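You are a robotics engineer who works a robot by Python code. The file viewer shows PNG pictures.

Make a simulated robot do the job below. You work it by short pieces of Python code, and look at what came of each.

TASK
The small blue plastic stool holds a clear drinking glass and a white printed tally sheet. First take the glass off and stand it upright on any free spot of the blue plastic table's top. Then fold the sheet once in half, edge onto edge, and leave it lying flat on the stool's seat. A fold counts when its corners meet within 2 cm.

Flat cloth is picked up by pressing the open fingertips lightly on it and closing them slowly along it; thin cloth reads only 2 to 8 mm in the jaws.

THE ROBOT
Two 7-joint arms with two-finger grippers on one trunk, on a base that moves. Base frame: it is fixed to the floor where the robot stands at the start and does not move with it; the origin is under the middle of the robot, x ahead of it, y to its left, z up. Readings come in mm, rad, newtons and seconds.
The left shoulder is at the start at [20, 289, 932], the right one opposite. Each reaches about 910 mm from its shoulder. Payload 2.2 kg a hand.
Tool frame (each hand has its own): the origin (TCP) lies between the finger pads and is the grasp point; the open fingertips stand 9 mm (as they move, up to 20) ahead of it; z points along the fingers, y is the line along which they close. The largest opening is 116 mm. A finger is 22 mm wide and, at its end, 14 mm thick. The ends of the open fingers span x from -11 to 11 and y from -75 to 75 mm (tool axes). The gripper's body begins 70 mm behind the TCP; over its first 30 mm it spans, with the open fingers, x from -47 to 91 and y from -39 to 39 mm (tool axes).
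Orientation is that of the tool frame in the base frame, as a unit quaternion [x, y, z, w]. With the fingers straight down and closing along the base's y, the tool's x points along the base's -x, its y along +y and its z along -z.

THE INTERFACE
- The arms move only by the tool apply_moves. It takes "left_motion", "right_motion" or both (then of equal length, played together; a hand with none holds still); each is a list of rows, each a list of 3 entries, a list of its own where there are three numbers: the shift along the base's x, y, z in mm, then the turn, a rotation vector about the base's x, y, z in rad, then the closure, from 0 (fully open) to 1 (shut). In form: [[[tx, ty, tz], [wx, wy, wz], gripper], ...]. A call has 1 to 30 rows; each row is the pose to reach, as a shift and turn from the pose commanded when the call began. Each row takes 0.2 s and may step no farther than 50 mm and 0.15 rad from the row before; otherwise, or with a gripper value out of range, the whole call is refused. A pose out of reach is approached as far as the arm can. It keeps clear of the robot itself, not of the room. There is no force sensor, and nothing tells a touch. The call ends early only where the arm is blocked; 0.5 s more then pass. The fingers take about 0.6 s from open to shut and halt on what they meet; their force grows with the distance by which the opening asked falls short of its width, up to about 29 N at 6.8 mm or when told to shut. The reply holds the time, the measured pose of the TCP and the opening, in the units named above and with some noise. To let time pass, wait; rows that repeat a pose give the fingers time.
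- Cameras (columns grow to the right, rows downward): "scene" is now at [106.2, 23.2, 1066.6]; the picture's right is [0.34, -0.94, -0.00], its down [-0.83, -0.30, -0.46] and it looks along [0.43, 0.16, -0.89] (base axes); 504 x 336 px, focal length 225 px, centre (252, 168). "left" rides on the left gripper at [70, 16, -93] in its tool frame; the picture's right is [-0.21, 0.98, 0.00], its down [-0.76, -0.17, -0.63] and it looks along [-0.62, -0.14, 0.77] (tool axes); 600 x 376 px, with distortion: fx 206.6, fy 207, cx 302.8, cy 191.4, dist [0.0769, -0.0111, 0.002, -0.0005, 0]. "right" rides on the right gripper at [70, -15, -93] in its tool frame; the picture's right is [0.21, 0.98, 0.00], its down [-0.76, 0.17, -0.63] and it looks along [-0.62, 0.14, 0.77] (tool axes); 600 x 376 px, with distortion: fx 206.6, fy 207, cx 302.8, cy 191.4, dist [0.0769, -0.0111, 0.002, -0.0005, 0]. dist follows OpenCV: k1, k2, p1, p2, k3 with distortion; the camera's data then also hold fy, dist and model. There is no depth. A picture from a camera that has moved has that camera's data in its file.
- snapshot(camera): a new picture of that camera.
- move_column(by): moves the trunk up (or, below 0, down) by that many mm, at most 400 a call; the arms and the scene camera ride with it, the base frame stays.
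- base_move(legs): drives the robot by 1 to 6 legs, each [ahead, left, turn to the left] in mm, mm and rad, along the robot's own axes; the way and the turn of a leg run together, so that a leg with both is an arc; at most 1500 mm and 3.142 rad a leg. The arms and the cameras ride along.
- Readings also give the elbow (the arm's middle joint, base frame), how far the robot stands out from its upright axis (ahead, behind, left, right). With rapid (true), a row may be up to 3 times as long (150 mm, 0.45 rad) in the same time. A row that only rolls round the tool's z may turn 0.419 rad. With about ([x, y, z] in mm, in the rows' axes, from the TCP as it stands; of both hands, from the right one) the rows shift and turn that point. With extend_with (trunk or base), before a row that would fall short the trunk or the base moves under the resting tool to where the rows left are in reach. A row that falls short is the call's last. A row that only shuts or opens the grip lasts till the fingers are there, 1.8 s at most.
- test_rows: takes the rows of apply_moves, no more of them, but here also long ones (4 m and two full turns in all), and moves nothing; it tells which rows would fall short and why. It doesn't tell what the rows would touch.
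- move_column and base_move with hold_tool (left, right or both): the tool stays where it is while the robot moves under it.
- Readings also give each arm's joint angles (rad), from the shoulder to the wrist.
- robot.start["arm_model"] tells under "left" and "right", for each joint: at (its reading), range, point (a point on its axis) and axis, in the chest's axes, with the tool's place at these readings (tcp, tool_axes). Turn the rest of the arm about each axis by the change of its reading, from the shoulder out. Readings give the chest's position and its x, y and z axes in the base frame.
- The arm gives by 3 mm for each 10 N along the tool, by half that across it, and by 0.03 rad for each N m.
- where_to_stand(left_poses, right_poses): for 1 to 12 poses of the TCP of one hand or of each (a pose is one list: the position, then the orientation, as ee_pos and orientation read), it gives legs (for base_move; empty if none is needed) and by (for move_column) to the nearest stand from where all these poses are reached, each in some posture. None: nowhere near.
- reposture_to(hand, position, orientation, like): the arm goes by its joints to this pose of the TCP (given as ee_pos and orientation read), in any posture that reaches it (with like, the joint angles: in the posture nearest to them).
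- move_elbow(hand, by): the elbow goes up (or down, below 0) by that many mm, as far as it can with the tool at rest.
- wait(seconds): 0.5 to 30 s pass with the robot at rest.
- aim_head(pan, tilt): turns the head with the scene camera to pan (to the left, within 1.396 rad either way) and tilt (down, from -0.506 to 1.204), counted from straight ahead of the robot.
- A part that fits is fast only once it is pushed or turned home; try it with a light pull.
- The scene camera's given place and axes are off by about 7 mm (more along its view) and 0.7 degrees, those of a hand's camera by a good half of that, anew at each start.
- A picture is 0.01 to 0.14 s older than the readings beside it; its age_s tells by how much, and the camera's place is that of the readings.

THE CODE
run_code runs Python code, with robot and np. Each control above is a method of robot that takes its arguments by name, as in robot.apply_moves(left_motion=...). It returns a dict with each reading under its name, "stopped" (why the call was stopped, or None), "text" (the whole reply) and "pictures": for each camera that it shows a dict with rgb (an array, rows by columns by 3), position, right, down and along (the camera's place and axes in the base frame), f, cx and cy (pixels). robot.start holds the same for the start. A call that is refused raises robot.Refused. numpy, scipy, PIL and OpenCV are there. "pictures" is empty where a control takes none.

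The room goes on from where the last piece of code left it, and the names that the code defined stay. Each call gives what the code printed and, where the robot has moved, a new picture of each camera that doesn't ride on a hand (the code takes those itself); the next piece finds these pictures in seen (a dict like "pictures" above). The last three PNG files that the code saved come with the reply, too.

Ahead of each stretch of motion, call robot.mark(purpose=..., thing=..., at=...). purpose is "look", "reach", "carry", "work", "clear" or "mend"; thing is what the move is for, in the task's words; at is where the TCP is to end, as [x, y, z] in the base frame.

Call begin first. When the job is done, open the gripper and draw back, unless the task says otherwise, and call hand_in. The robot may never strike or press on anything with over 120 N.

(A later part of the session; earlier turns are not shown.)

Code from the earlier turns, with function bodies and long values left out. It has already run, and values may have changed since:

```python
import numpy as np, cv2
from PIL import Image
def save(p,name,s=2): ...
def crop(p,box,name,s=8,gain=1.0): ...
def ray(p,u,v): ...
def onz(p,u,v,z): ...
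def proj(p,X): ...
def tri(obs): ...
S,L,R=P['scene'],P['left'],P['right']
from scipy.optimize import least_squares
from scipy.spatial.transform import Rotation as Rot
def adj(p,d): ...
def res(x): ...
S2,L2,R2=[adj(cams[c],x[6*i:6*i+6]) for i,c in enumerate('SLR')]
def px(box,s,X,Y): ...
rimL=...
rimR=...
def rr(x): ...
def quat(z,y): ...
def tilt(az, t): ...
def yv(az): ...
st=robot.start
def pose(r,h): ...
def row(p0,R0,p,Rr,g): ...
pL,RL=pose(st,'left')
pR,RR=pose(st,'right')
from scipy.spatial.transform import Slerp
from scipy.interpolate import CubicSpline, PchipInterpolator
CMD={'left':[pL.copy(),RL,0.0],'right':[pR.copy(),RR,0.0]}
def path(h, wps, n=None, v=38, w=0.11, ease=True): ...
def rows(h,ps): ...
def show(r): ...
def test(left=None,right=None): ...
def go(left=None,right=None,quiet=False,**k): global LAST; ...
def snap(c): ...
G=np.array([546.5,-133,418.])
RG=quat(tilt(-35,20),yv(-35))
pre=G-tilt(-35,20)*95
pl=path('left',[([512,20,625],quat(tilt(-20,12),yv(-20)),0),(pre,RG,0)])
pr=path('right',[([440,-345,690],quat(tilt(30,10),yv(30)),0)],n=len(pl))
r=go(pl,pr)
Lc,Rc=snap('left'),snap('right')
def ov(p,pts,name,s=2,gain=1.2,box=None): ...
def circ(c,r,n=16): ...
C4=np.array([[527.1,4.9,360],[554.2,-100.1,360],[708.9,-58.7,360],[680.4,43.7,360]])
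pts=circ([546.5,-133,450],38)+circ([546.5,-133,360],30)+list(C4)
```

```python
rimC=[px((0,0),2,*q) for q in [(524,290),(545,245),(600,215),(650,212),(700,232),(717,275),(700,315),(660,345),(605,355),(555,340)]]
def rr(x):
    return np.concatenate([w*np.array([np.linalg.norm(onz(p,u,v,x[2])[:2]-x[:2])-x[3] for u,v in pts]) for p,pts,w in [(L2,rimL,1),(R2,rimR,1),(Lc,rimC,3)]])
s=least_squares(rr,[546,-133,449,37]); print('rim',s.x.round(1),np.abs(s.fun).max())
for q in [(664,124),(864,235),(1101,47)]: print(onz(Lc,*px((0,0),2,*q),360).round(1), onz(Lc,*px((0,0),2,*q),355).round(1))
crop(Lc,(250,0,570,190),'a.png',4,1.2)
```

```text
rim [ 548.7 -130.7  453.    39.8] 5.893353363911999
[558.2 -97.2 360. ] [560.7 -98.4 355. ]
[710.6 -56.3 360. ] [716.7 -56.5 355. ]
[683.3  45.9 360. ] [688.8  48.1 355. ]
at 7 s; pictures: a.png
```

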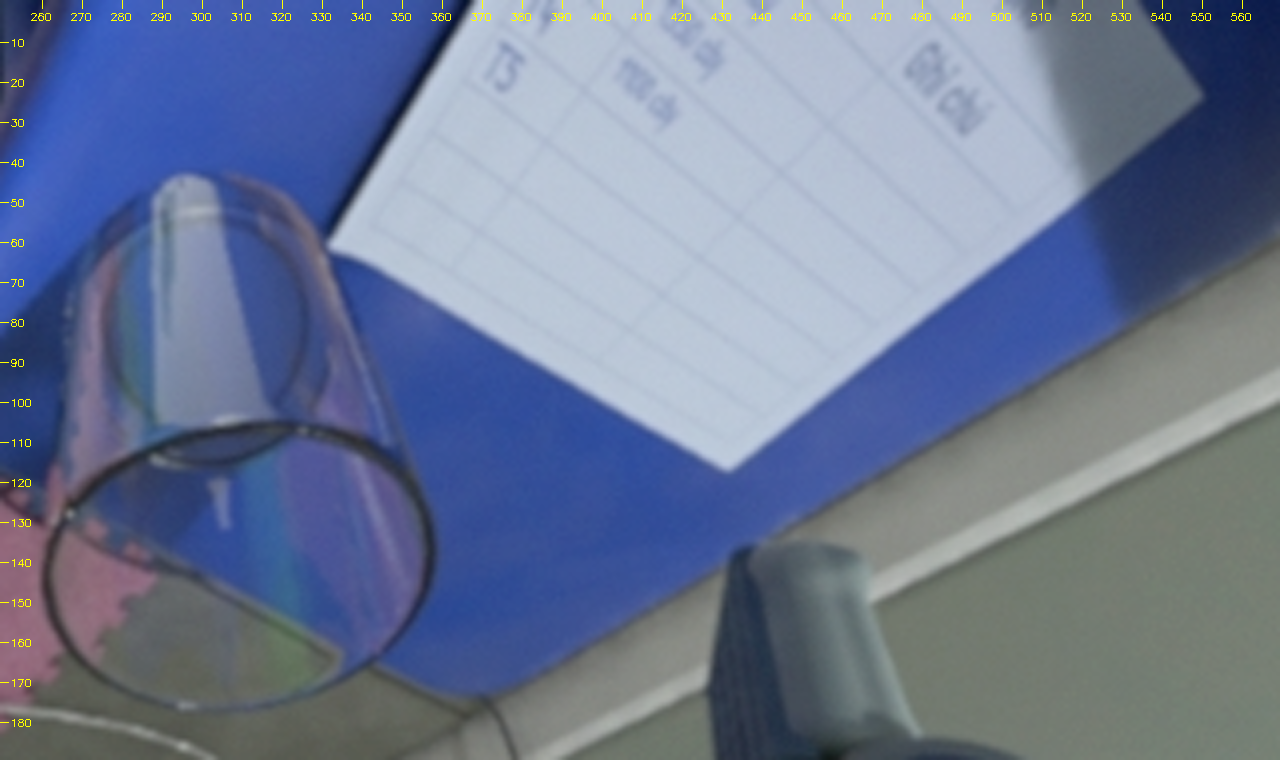

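```python
G=np.array([547,-131.3,421.])
robot.mark(purpose='reach',thing='clear drinking glass',at=G.tolist())
pl=path('left',[(G,RG,0.1)],v=28)
pl+= [(G,RG,0.3),(G,RG,0.42),(G,RG,0.55),(G,RG,0.55)]
r=go(pl)
Ld,Rd=snap('left'),snap('right')
ov(Ld,[],'a.png'); ov(Rd,[],'b.png',6,box=(260,90,440,230))
```

```text
t 10.3 stopped None
left [547.7, -132.4, 418.7] [0.297, 0.939, -0.05, 0.165] open 84.4 cmd [ 547.  -131.3  421. ] J [1.438, -0.288, 0.88, 0.958, -1.58, -0.698, 0.796] elbow [356.4, 161.6, 790.4]
right [440.8, -346.7, 689.8] [-0.26, 0.962, 0.023, 0.084] open 114.3 cmd [ 440. -345.  690.] J [2.69, 0.3, -0.035, 2.135, -0.361, -0.412, -0.387] elbow [199.2, -396.5, 1154.6]
chest [2.8, -2.1, 863.8] [0.0, -2.8, 0.002] [0.0, 490.0]
at 10 s; pictures: scene, a.png, b.png
```

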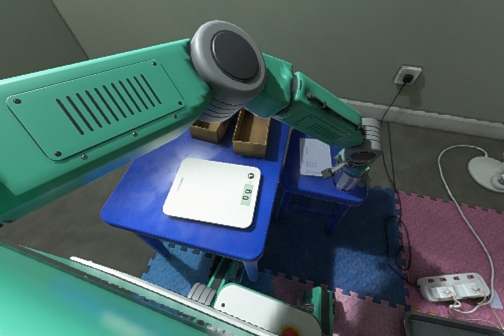

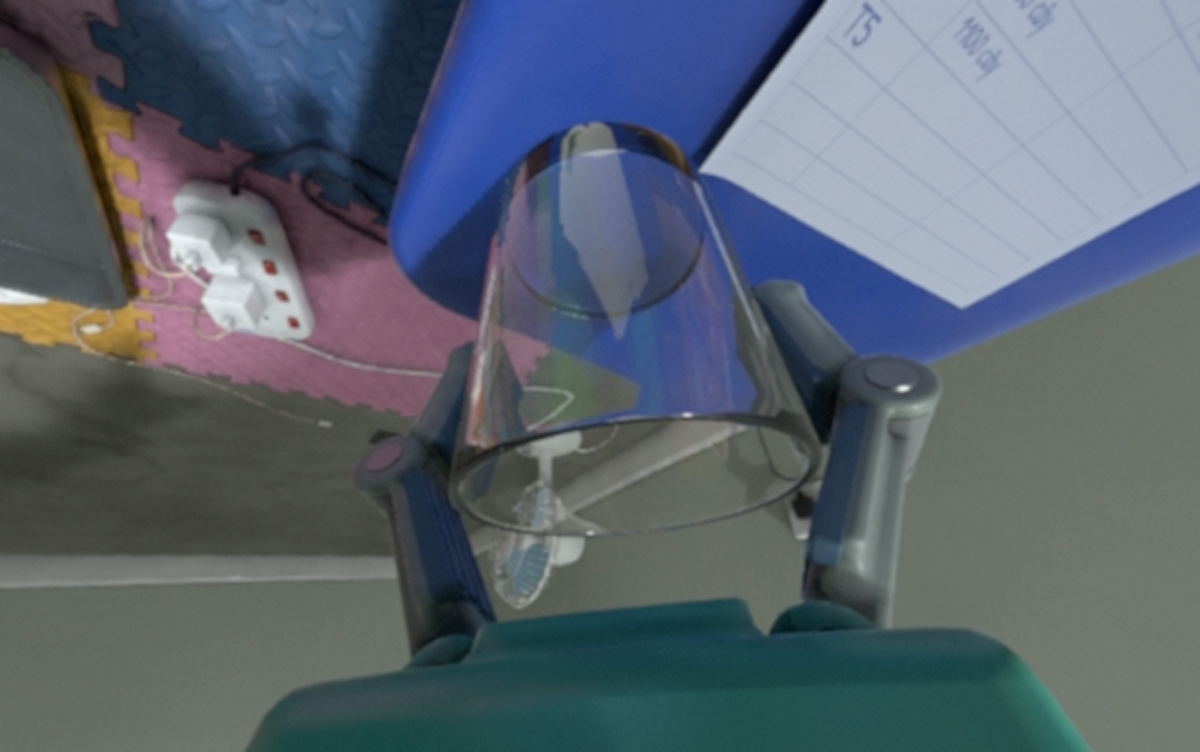

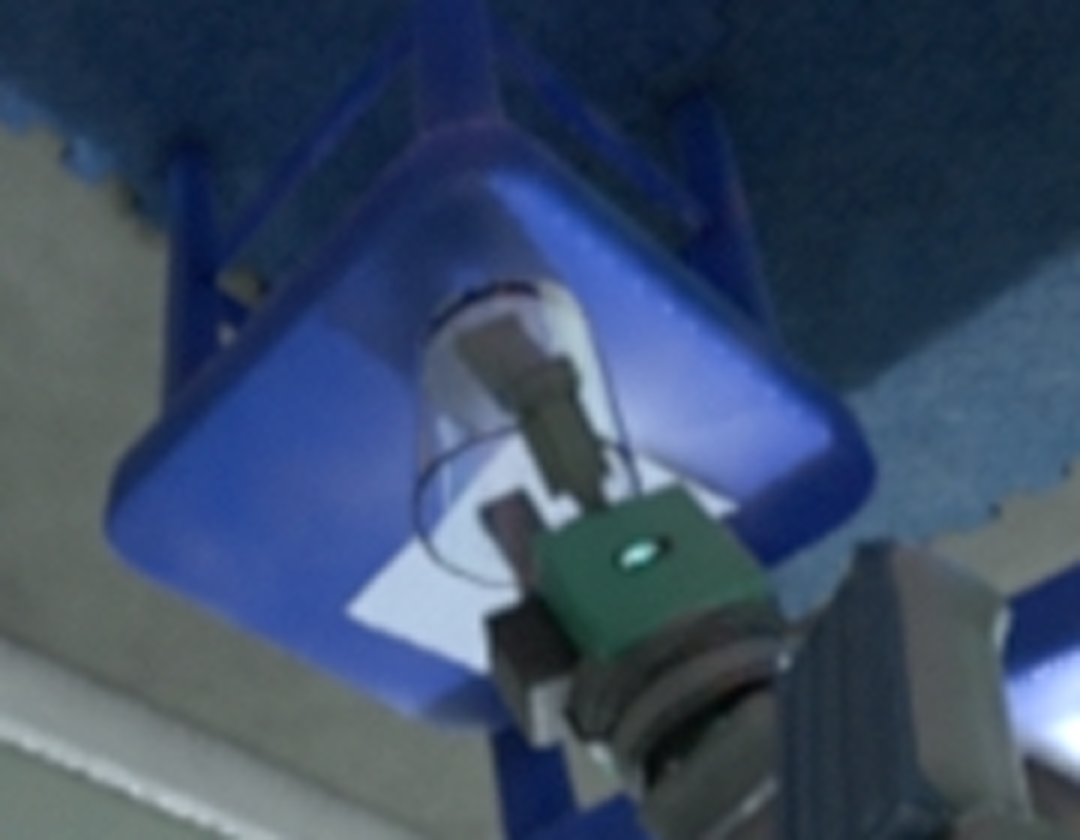

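```python
PL=np.array([420,407,518.]); RP=quat(tilt(10,20),yv(10))
robot.mark(purpose='carry',thing='clear drinking glass',at=PL.tolist())
pl=path('left',[(G+[0,0,40],RG,0.55),([535,-115,530],RG,0.55)],v=30)
r=go(pl)
Le,Re=snap('left'),snap('right')
ov(Le,[],'a.png'); ov(Re,[],'b.png',6,box=(260,90,440,230))
```

```text
t 12.0 stopped None
left [536.7, -115.9, 528.9] [0.297, 0.939, -0.05, 0.164] open 84.4 cmd [ 535. -115.  530.] J [1.686, -0.168, 0.974, 1.283, -1.574, -0.785, 0.916] elbow [372.3, 200.8, 884.8]
right [440.9, -346.7, 689.6] [-0.26, 0.962, 0.023, 0.084] open 114.3 cmd [ 440. -345.  690.] J [2.676, 0.3, -0.037, 2.136, -0.363, -0.396, -0.387] elbow [202.4, -396.0, 1156.7]
chest [3.4, -1.6, 869.9] [0.0, -2.8, 0.002] [0.0, 490.0]
at 12 s; pictures: scene, a.png, b.png
```

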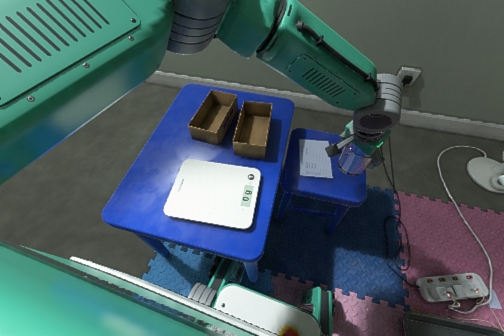

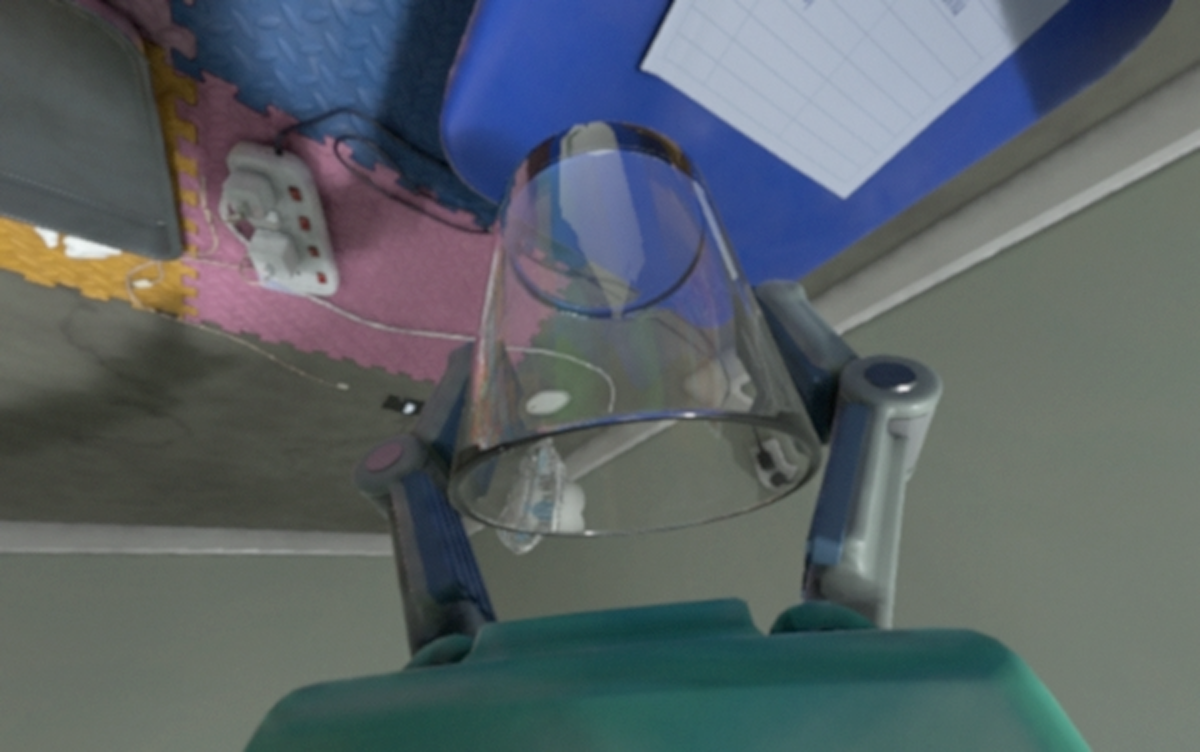

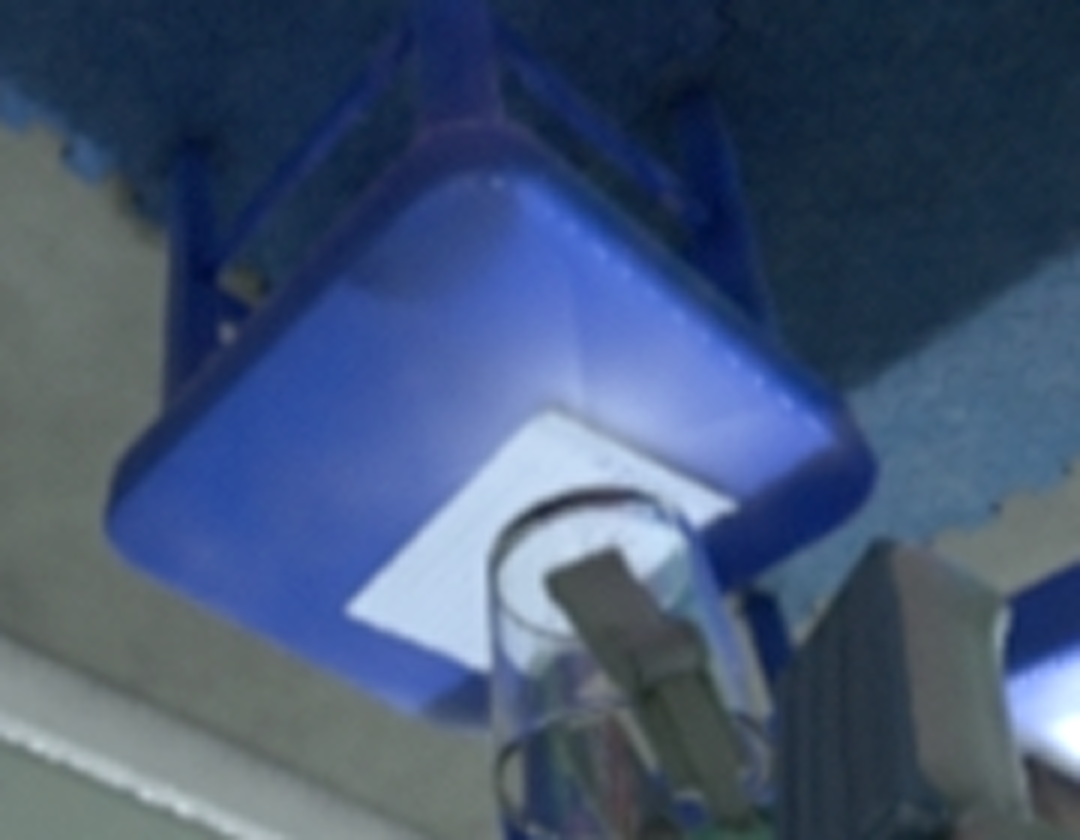

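```python
pl=path('left',[([500,-40,605],quat(tilt(-28,20),yv(-28)),0.55),([440,180,625],quat(tilt(-8,20),yv(-8)),0.55),([420,370,610],quat(tilt(8,20),yv(8)),0.55),([420,407,565],RP,0.55)],v=42)
print(len(pl),test(pl))
r=go(pl)
Lf,Rf,Sf=snap('left'),snap('right'),snap('scene')
pts=circ([420,407,457],31)
ov(Lf,pts,'a.png'); ov(Sf,pts,'b.png',3)
```

```text
18 every row is in reach
t 16.0 stopped None
left [421.3, 408.1, 564.4] [-0.087, 0.981, 0.014, 0.171] open 84.4 cmd [420. 407. 565.] J [2.288, 1.072, 0.349, 2.243, -2.098, -0.843, 1.454] elbow [174.7, 604.4, 956.3]
right [439.3, -345.6, 690.9] [-0.259, 0.962, 0.022, 0.083] open 114.3 cmd [ 440. -345.  690.] J [2.681, 0.305, -0.037, 2.133, -0.363, -0.407, -0.389] elbow [200.4, -399.1, 1154.5]
chest [2.6, -0.2, 866.8] [0.0, -2.8, 0.002] [0.0, 490.0]
at 16 s; pictures: scene, a.png, b.png
```

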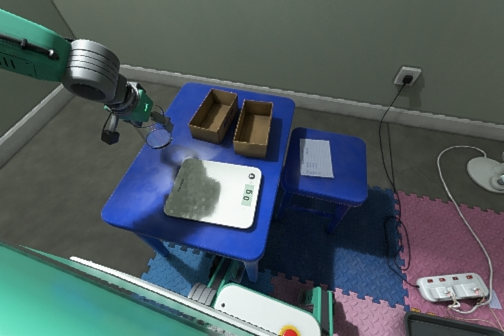

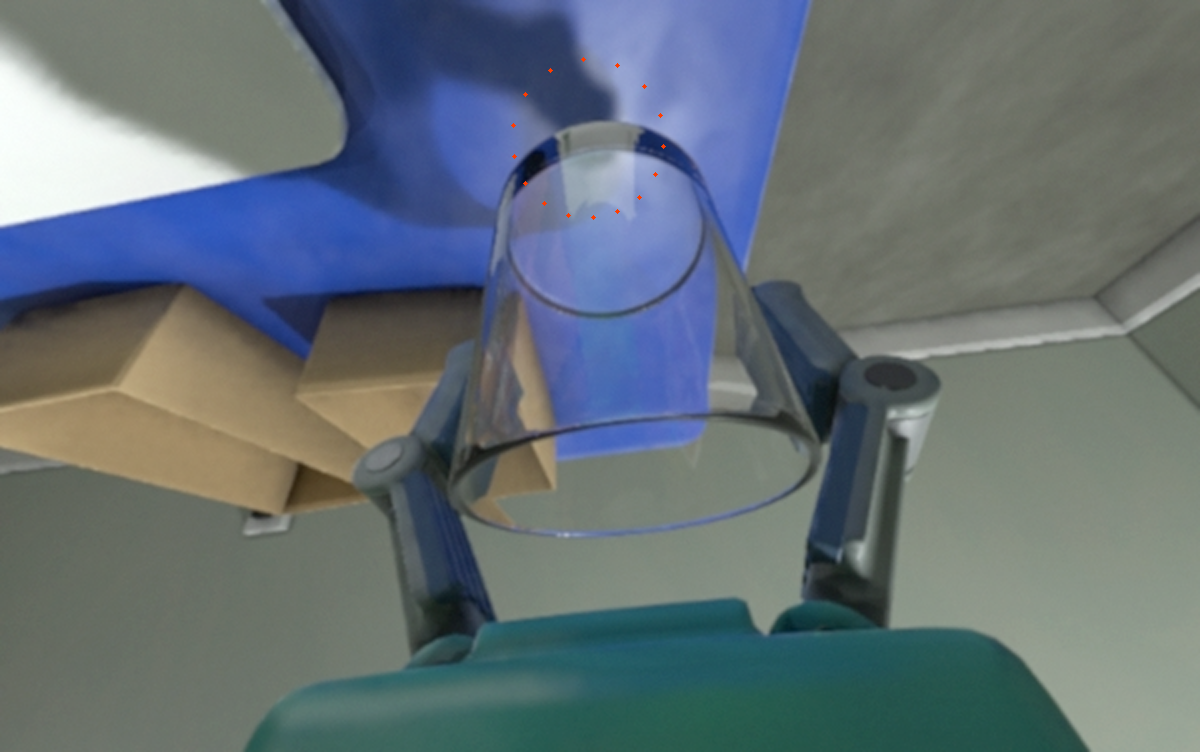

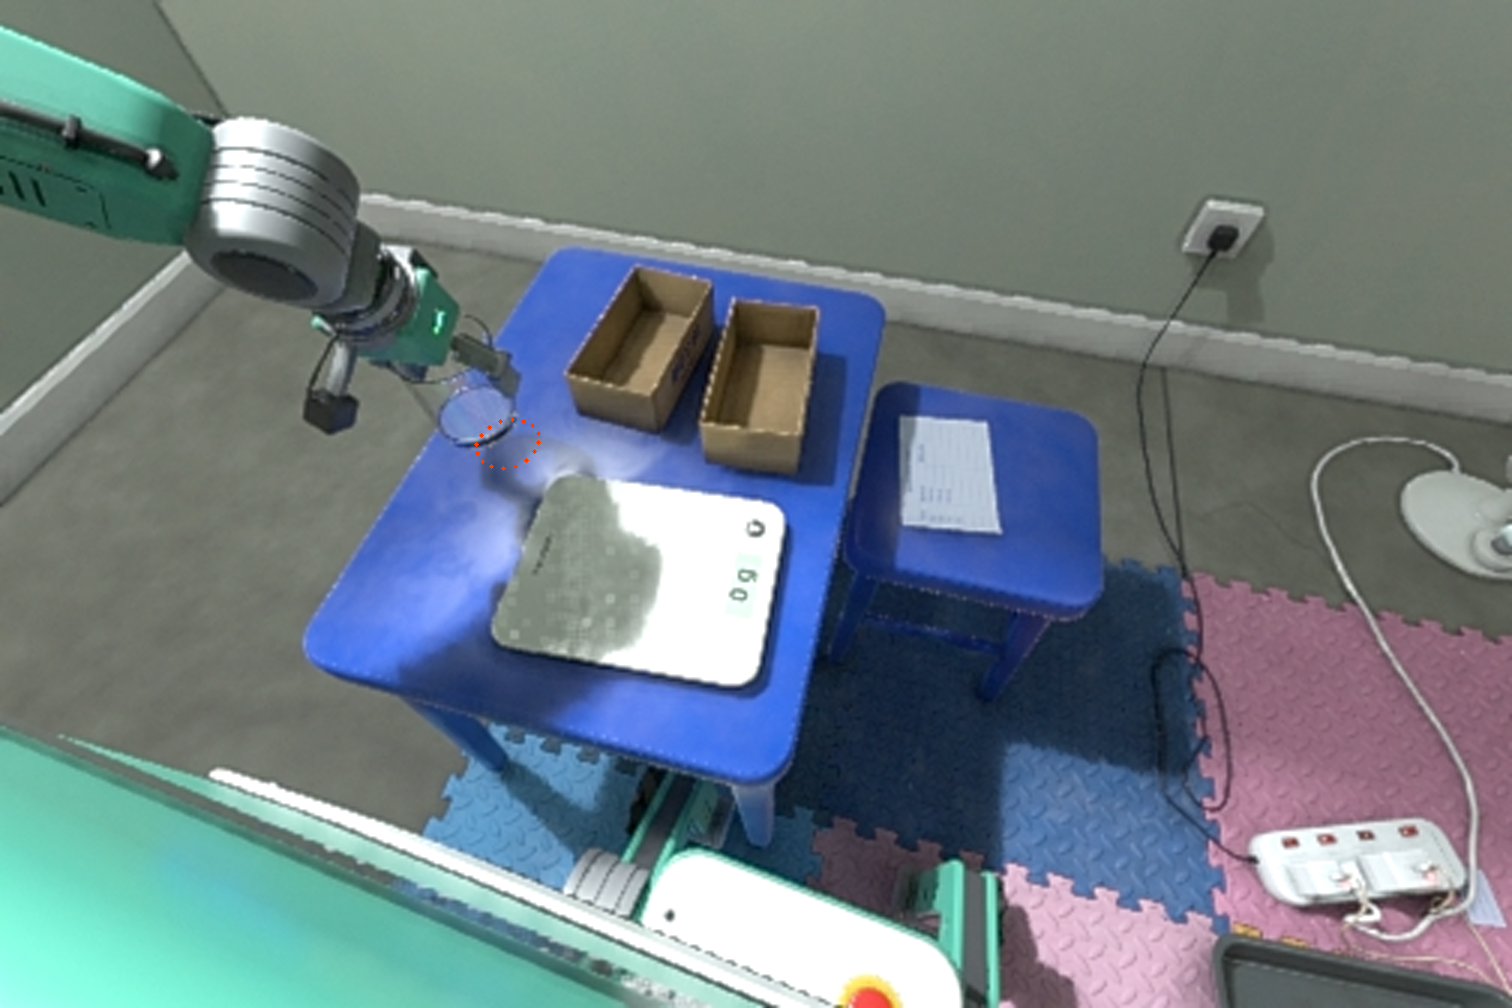

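```python
print(tri([(Lf,*px((0,0),2,185,285)),(R2,491,140),(L2,302,45.5),(S2,235.5,143.7)]))
print(tri([(Lf,*px((0,0),2,329,296)),(L2,344.5,48),(S2,221,134.5)]))
print(tri([(Lf,*px((0,0),2,118,388)),(L2,302.5,50),(R2,515.5,154.7)]))
print('fr',tri([(Lc,*px((0,0),2,864,235)),(Ld,*px((0,0),2,963,308)),(Le,*px((0,0),2,844,199)),(R2,324,180),(L2,223.5,175)]))
print('fr Lonly',tri([(Lc,*px((0,0),2,864,235)),(Ld,*px((0,0),2,963,308)),(Le,*px((0,0),2,844,199)),(L,223.5,175)]))
print('nr Lonly',tri([(Lc,*px((0,0),2,664,124)),(Ld,*px((0,0),2,700,173)),(L,172,121)]))
for z in (355,358,361): print([onz(Ld,*px((0,0),2,*q),z).round(0) for q in [(600,123),(520,160),(690,165)]])
```

```text
(array([472.3, 207.9, 461. ]), [2.5, 2.0, 2.1, 2.1])
(array([487.3, 265.8, 462.6]), [2.0, 2.0, 0.5])
(array([472.2, 208.2, 520.5]), [2.0, 2.4, 2.1])
fr (array([708.5, -56.9, 361. ]), [0.9, 1.7, 1.1, 2.8, 0.3])
fr Lonly (array([708.7, -56.3, 361.9]), [0.3, 0.6, 1.7, 2.0])
nr Lonly (array([553. , -93.8, 370.5]), [0.9, 1.4, 0.7])
[array([ 528., -107.,  355.]), array([ 516., -131.,  355.]), array([558., -97., 355.])]
[array([ 527., -106.,  358.]), array([ 515., -129.,  358.]), array([556., -96., 358.])]
[array([ 525., -105.,  361.]), array([ 515., -128.,  361.]), array([554., -95., 361.])]
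at 16 s; pictures: none, as the robot has not moved
```

```python
PL=np.array([420,405,519.])
robot.mark(purpose='carry',thing='clear drinking glass',at=PL.tolist())
pl=[(np.array([420,406,552.]),RP,.55),(np.array([420,405,537.]),RP,.55),(np.array([420,405,527.]),RP,.55),(np.array([420,405,522.]),RP,.55),(PL,RP,.55)]
r=go(pl)
Lg=snap('left'); ov(Lg,circ([421,406,460],31),'a.png')
```

```text
t 17.9 stopped None
left [420.5, 405.6, 517.7] [-0.087, 0.981, 0.014, 0.172] open 84.4 cmd [420. 405. 519.] J [2.11, 1.037, 0.391, 2.194, -2.25, -0.794, 1.574] elbow [206.6, 595.4, 931.7]
right [439.3, -345.7, 690.9] [-0.259, 0.962, 0.022, 0.083] open 114.3 cmd [ 440. -345.  690.] J [2.681, 0.304, -0.037, 2.133, -0.363, -0.407, -0.389] elbow [200.4, -399.1, 1154.5]
chest [2.7, -0.3, 866.7] [0.0, -2.8, 0.002] [0.0, 490.0]
at 18 s; pictures: scene, a.png
```

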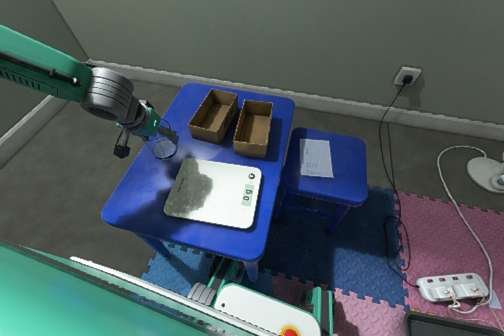

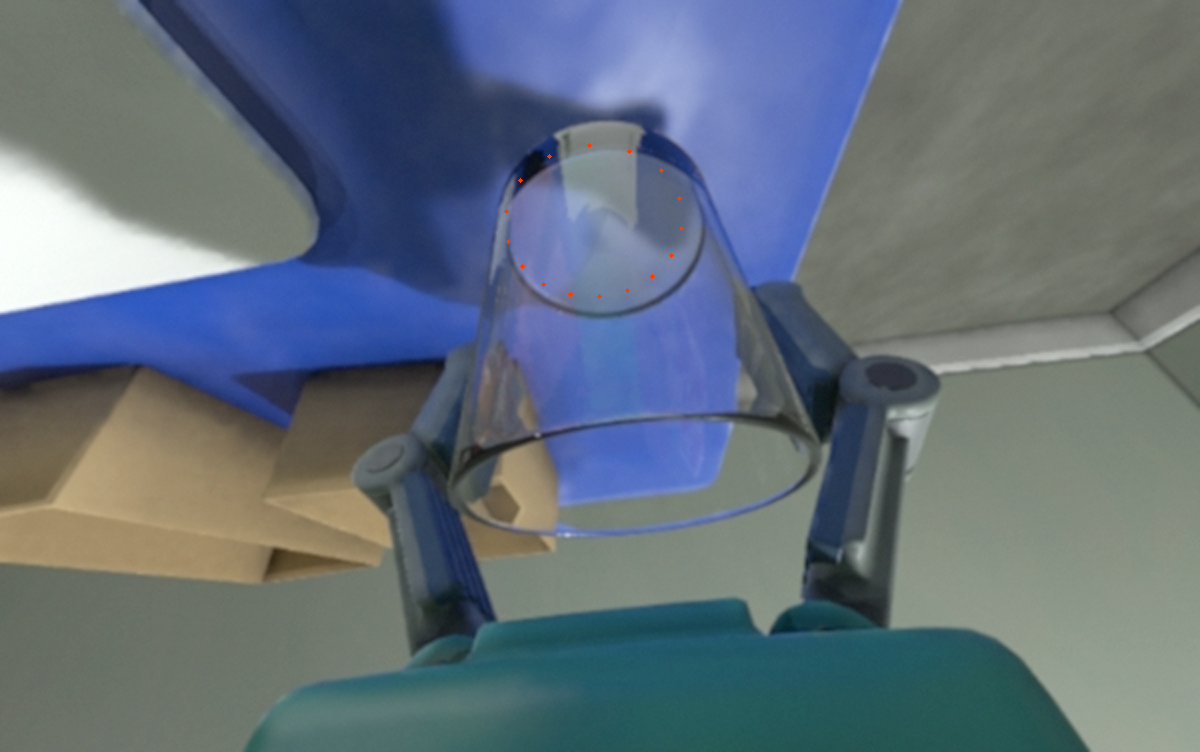

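```python
PL2=PL+[0,0,-3]
r=go([(PL2,RP,.55),(PL2,RP,.36),(PL2,RP,.24),(PL2,RP,.12),(PL2,RP,0)])
Lh=snap('left'); ov(Lh,[],'a.png')
```

```text
t 19.5 stopped None
left [420.2, 404.9, 515.2] [-0.086, 0.981, 0.015, 0.17] open 114.4 cmd [420. 405. 516.] J [2.098, 1.033, 0.394, 2.187, -2.253, -0.789, 1.576] elbow [204.5, 593.2, 929.8]
right [439.2, -345.8, 690.8] [-0.259, 0.962, 0.022, 0.083] open 114.3 cmd [ 440. -345.  690.] J [2.681, 0.304, -0.037, 2.133, -0.363, -0.407, -0.389] elbow [200.4, -399.1, 1154.5]
chest [2.5, -0.5, 866.8] [0.0, -2.8, 0.002] [0.0, 490.0]
at 20 s; pictures: scene, a.png
```

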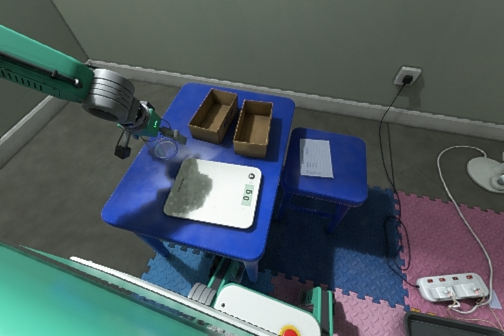

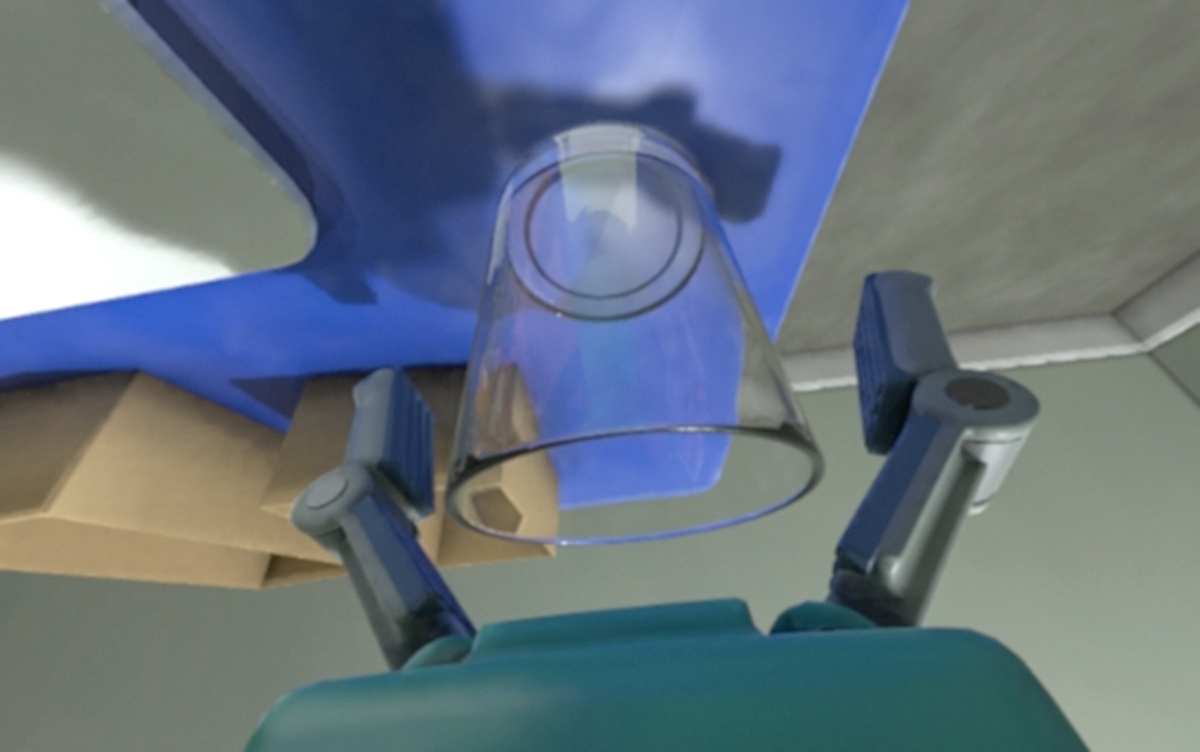

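```python
u=np.array([0.967,0.255,0]); u/=np.linalg.norm(u); v=np.array([-u[1],u[0],0]); Z=np.array([0,0,1.])
def Rf_(t,s=0): # closing along u, fingers lean forward by t deg; camera on the right
    t=np.radians(t); z=u*np.sin(t)-Z*np.cos(t); y=-(u*np.cos(t)+Z*np.sin(t))
    return Rot.from_rotvec(u*np.radians(s))*quat(z,y)
F=np.array([695,-6,361.]); N=np.array([541.5,-46,361.])
tgt=F-u*12+Z*18
for th,dx,dy in [(0,0,0),(0.2,30,0),(0.25,30,0),(0.3,0,0),(0.3,30,0),(0.35,0,0),(0.4,0,0),(0.35,20,0),(0.2,30,40),(0.25,20,40)]:
    Q=Rot.from_rotvec([0,0,-th]); 
    f=lambda p,Rr:(Q.apply(p-[dx,dy,0]),Q*Rr,0.6)
    sh=Rot.from_rotvec([0,0,th]).apply([19,-289,857])+[dx,dy,0]
    ps=[f(tgt+[-60,-60,120],Rf_(5)),f(tgt,Rf_(0)),f((F+N)/2+Z*70,Rf_(30)),f(N+Z*20,Rf_(60))]
    print(th,dx,dy,round(np.linalg.norm(tgt+Z*208-sh)),test(right=ps)[:160])
Rh=snap('right'); Sh=snap('scene')
crop(Rh,(380,0,600,160),'a.png',6,1.4); crop(Sh,(170,230,360,336),'b.png',7,1.2)
```

```text
0 0 0 770 right hand would fall short: row 2, 3, 4 (row 2: the arm is stretched; short by 73.0 mm and 0.052 rad; another posture of the arm reaches the last pose; with ex
0.2 30 0 692 every row is in reach
0.25 30 0 679 every row is in reach
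0.3 0 0 691 every row is in reach
0.3 30 0 666 every row is in reach
0.35 0 0 678 every row is in reach
0.4 0 0 664 every row is in reach
0.35 20 0 661 every row is in reach
0.2 30 40 678 every row is in reach
0.25 20 40 673 every row is in reach
at 20 s; pictures: scene, a.png, b.png
```

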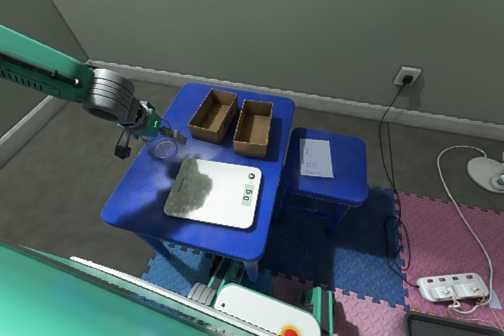

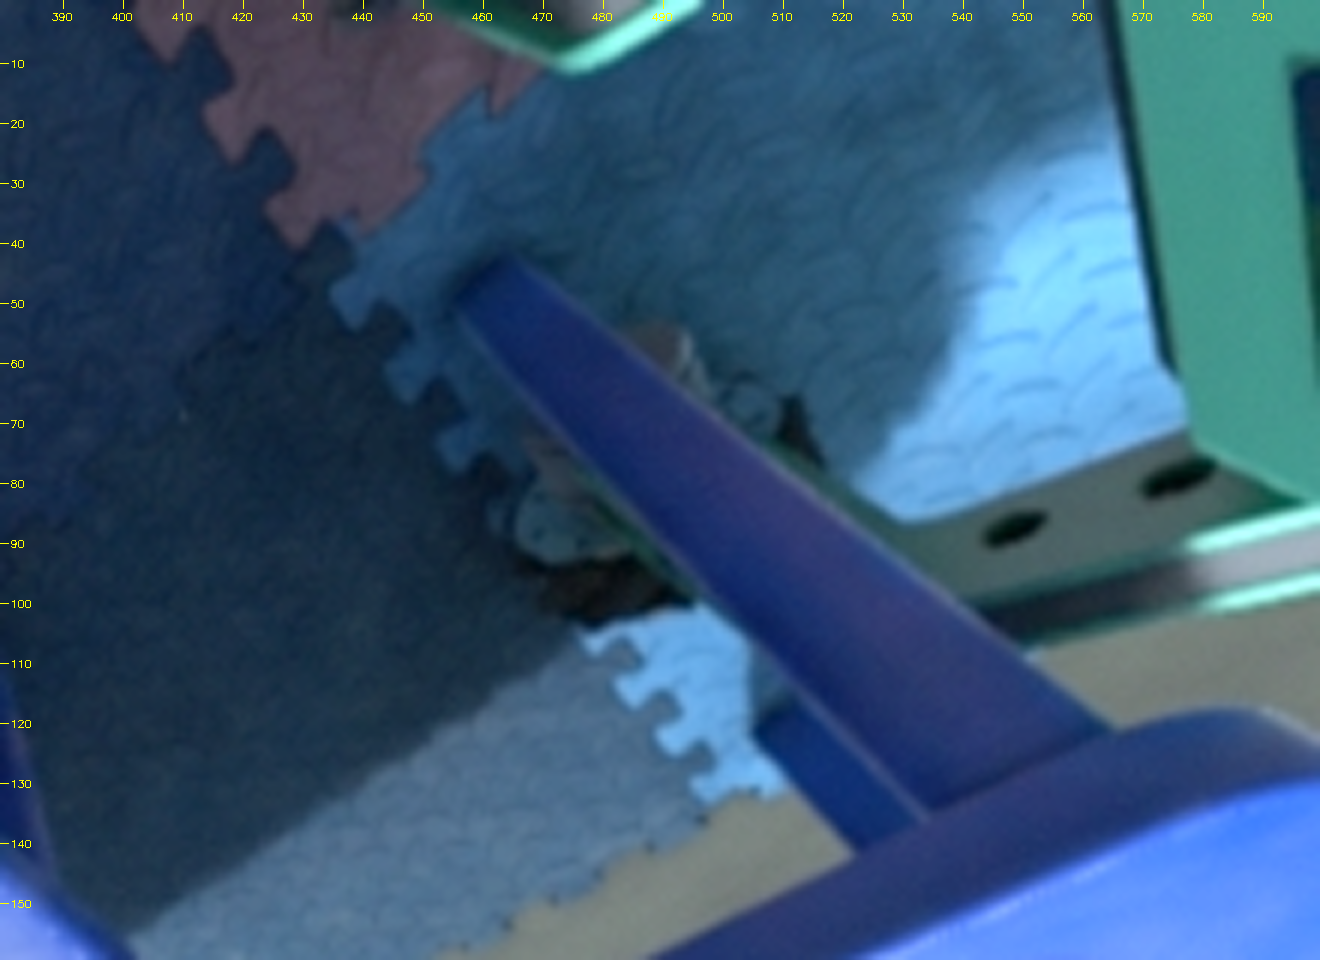

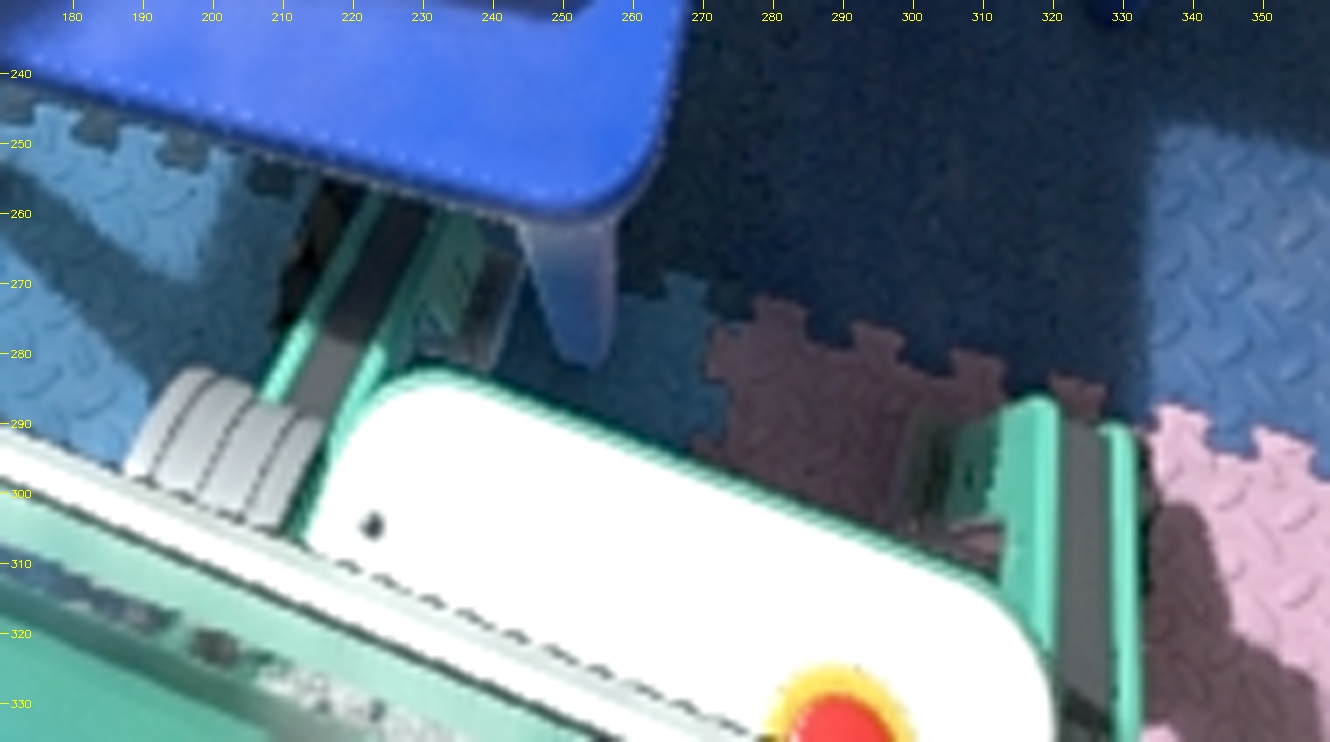

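```python
print('leg',tri([(Sh,253,280),(Rh,461,45)]))
robot.mark(purpose='clear',thing='clear drinking glass',at=[430,270,680])
pl=path('left',[([405,402,600],RP,0),([430,270,680],quat(tilt(-20,5),yv(-20)),0)],v=42)
print(len(pl),test(pl))
r=go(pl)
Li,Si=snap('left'),snap('scene'); ov(Li,[],'a.png'); ov(Si,[],'b.png',4,box=(90,60,390,290))
```

```text
leg (array([220.5,  63. ,  -8. ]), [6.5, 6.5])
10 every row is in reach
t 22.6 stopped None
left [429.5, 271.2, 681.6] [0.175, 0.984, -0.009, 0.044] open 114.4 cmd [430. 270. 680.] J [2.374, 0.721, 0.642, 2.143, -1.272, -0.953, 0.726] elbow [235.0, 515.1, 1045.9]
right [439.9, -344.6, 689.8] [-0.26, 0.962, 0.023, 0.084] open 114.3 cmd [ 440. -345.  690.] J [2.681, 0.304, -0.037, 2.133, -0.363, -0.405, -0.389] elbow [200.4, -399.1, 1154.5]
chest [2.1, -0.3, 865.9] [0.0, -2.8, 0.002] [0.0, 490.0]
at 23 s; pictures: scene, a.png, b.png
```

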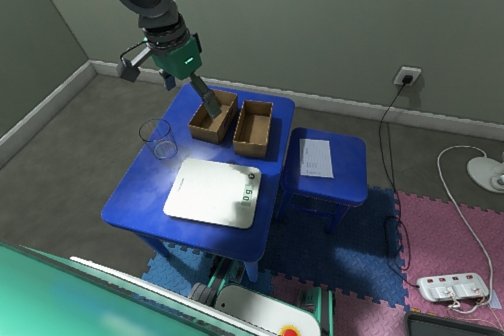

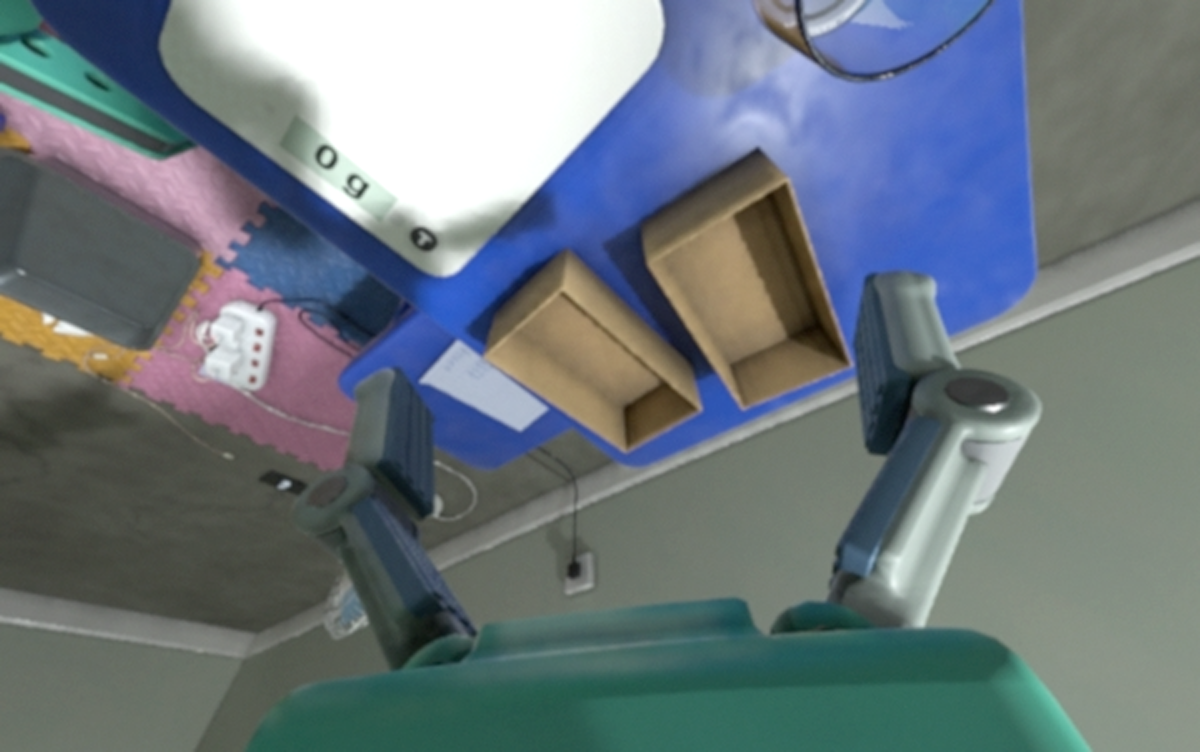

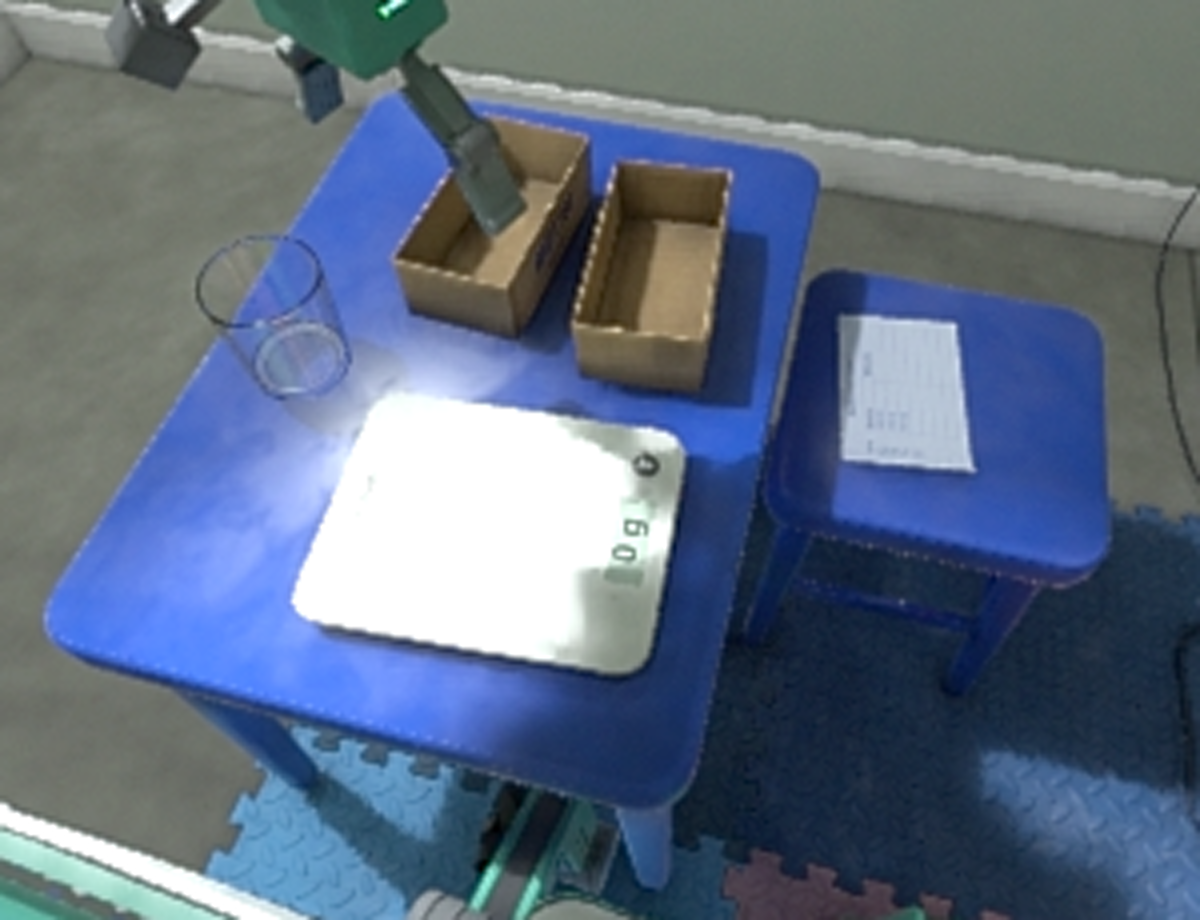

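```python
robot.mark(purpose='reach',thing='white printed tally sheet',at=[685,-9,378])
b0=np.array(LAST['robot x, y, heading'])
r=robot.base_move(legs=[[20,0,0.36]]); LAST=r
b1=np.array(r['robot x, y, heading']); Q=Rot.from_rotvec([0,0,b1[2]-b0[2]])
for h in CMD:
    CMD[h][0]=Q.apply(CMD[h][0]-[*b0[:2],0])+[*b1[:2],0]; CMD[h][1]=Q*CMD[h][1]
show(r); print(r['text'][:300])
Rj,Sj=snap('right'),snap('scene')
C4=np.array([[528,6,361],[555,-98,361],[709,-57,361],[681,45,361.]])
ov(Rj,C4,'a.png'); ov(Sj,C4,'b.png',3)
```

```text
t 24.3 stopped None
left [321.8, 409.8, 680.2] [-0.009, 0.999, 0.0, 0.044] open 114.4 cmd [322.7 413.7 680. ] J [2.374, 0.719, 0.642, 2.145, -1.274, -0.951, 0.728] elbow [55.2, 568.8, 1047.3]
right [554.7, -160.7, 690.2] [-0.43, 0.899, 0.037, 0.079] open 114.3 cmd [ 552.1 -157.   690. ] J [2.681, 0.304, -0.037, 2.133, -0.363, -0.407, -0.389] elbow [352.2, -298.9, 1153.5]
chest [22.7, 4.7, 866.6] [18.8, 5.1, 0.368] [0.0, 490.0]
time: 24.3
left_ee_pos: [321.8, 409.8, 680.2]
left_orientation: [-0.009, 0.999, 0.0, 0.044]
left_opening: 114.4
left_joint angles: [2.374, 0.719, 0.642, 2.145, -1.274, -0.951, 0.728]
left_elbow: [55.2, 568.8, 1047.3]
right_ee_pos: [554.7, -160.7, 690.2]
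right_orientation: [-0.43, 0.899, 0.037, 0.079
at 24 s; pictures: scene, a.png, b.png
```

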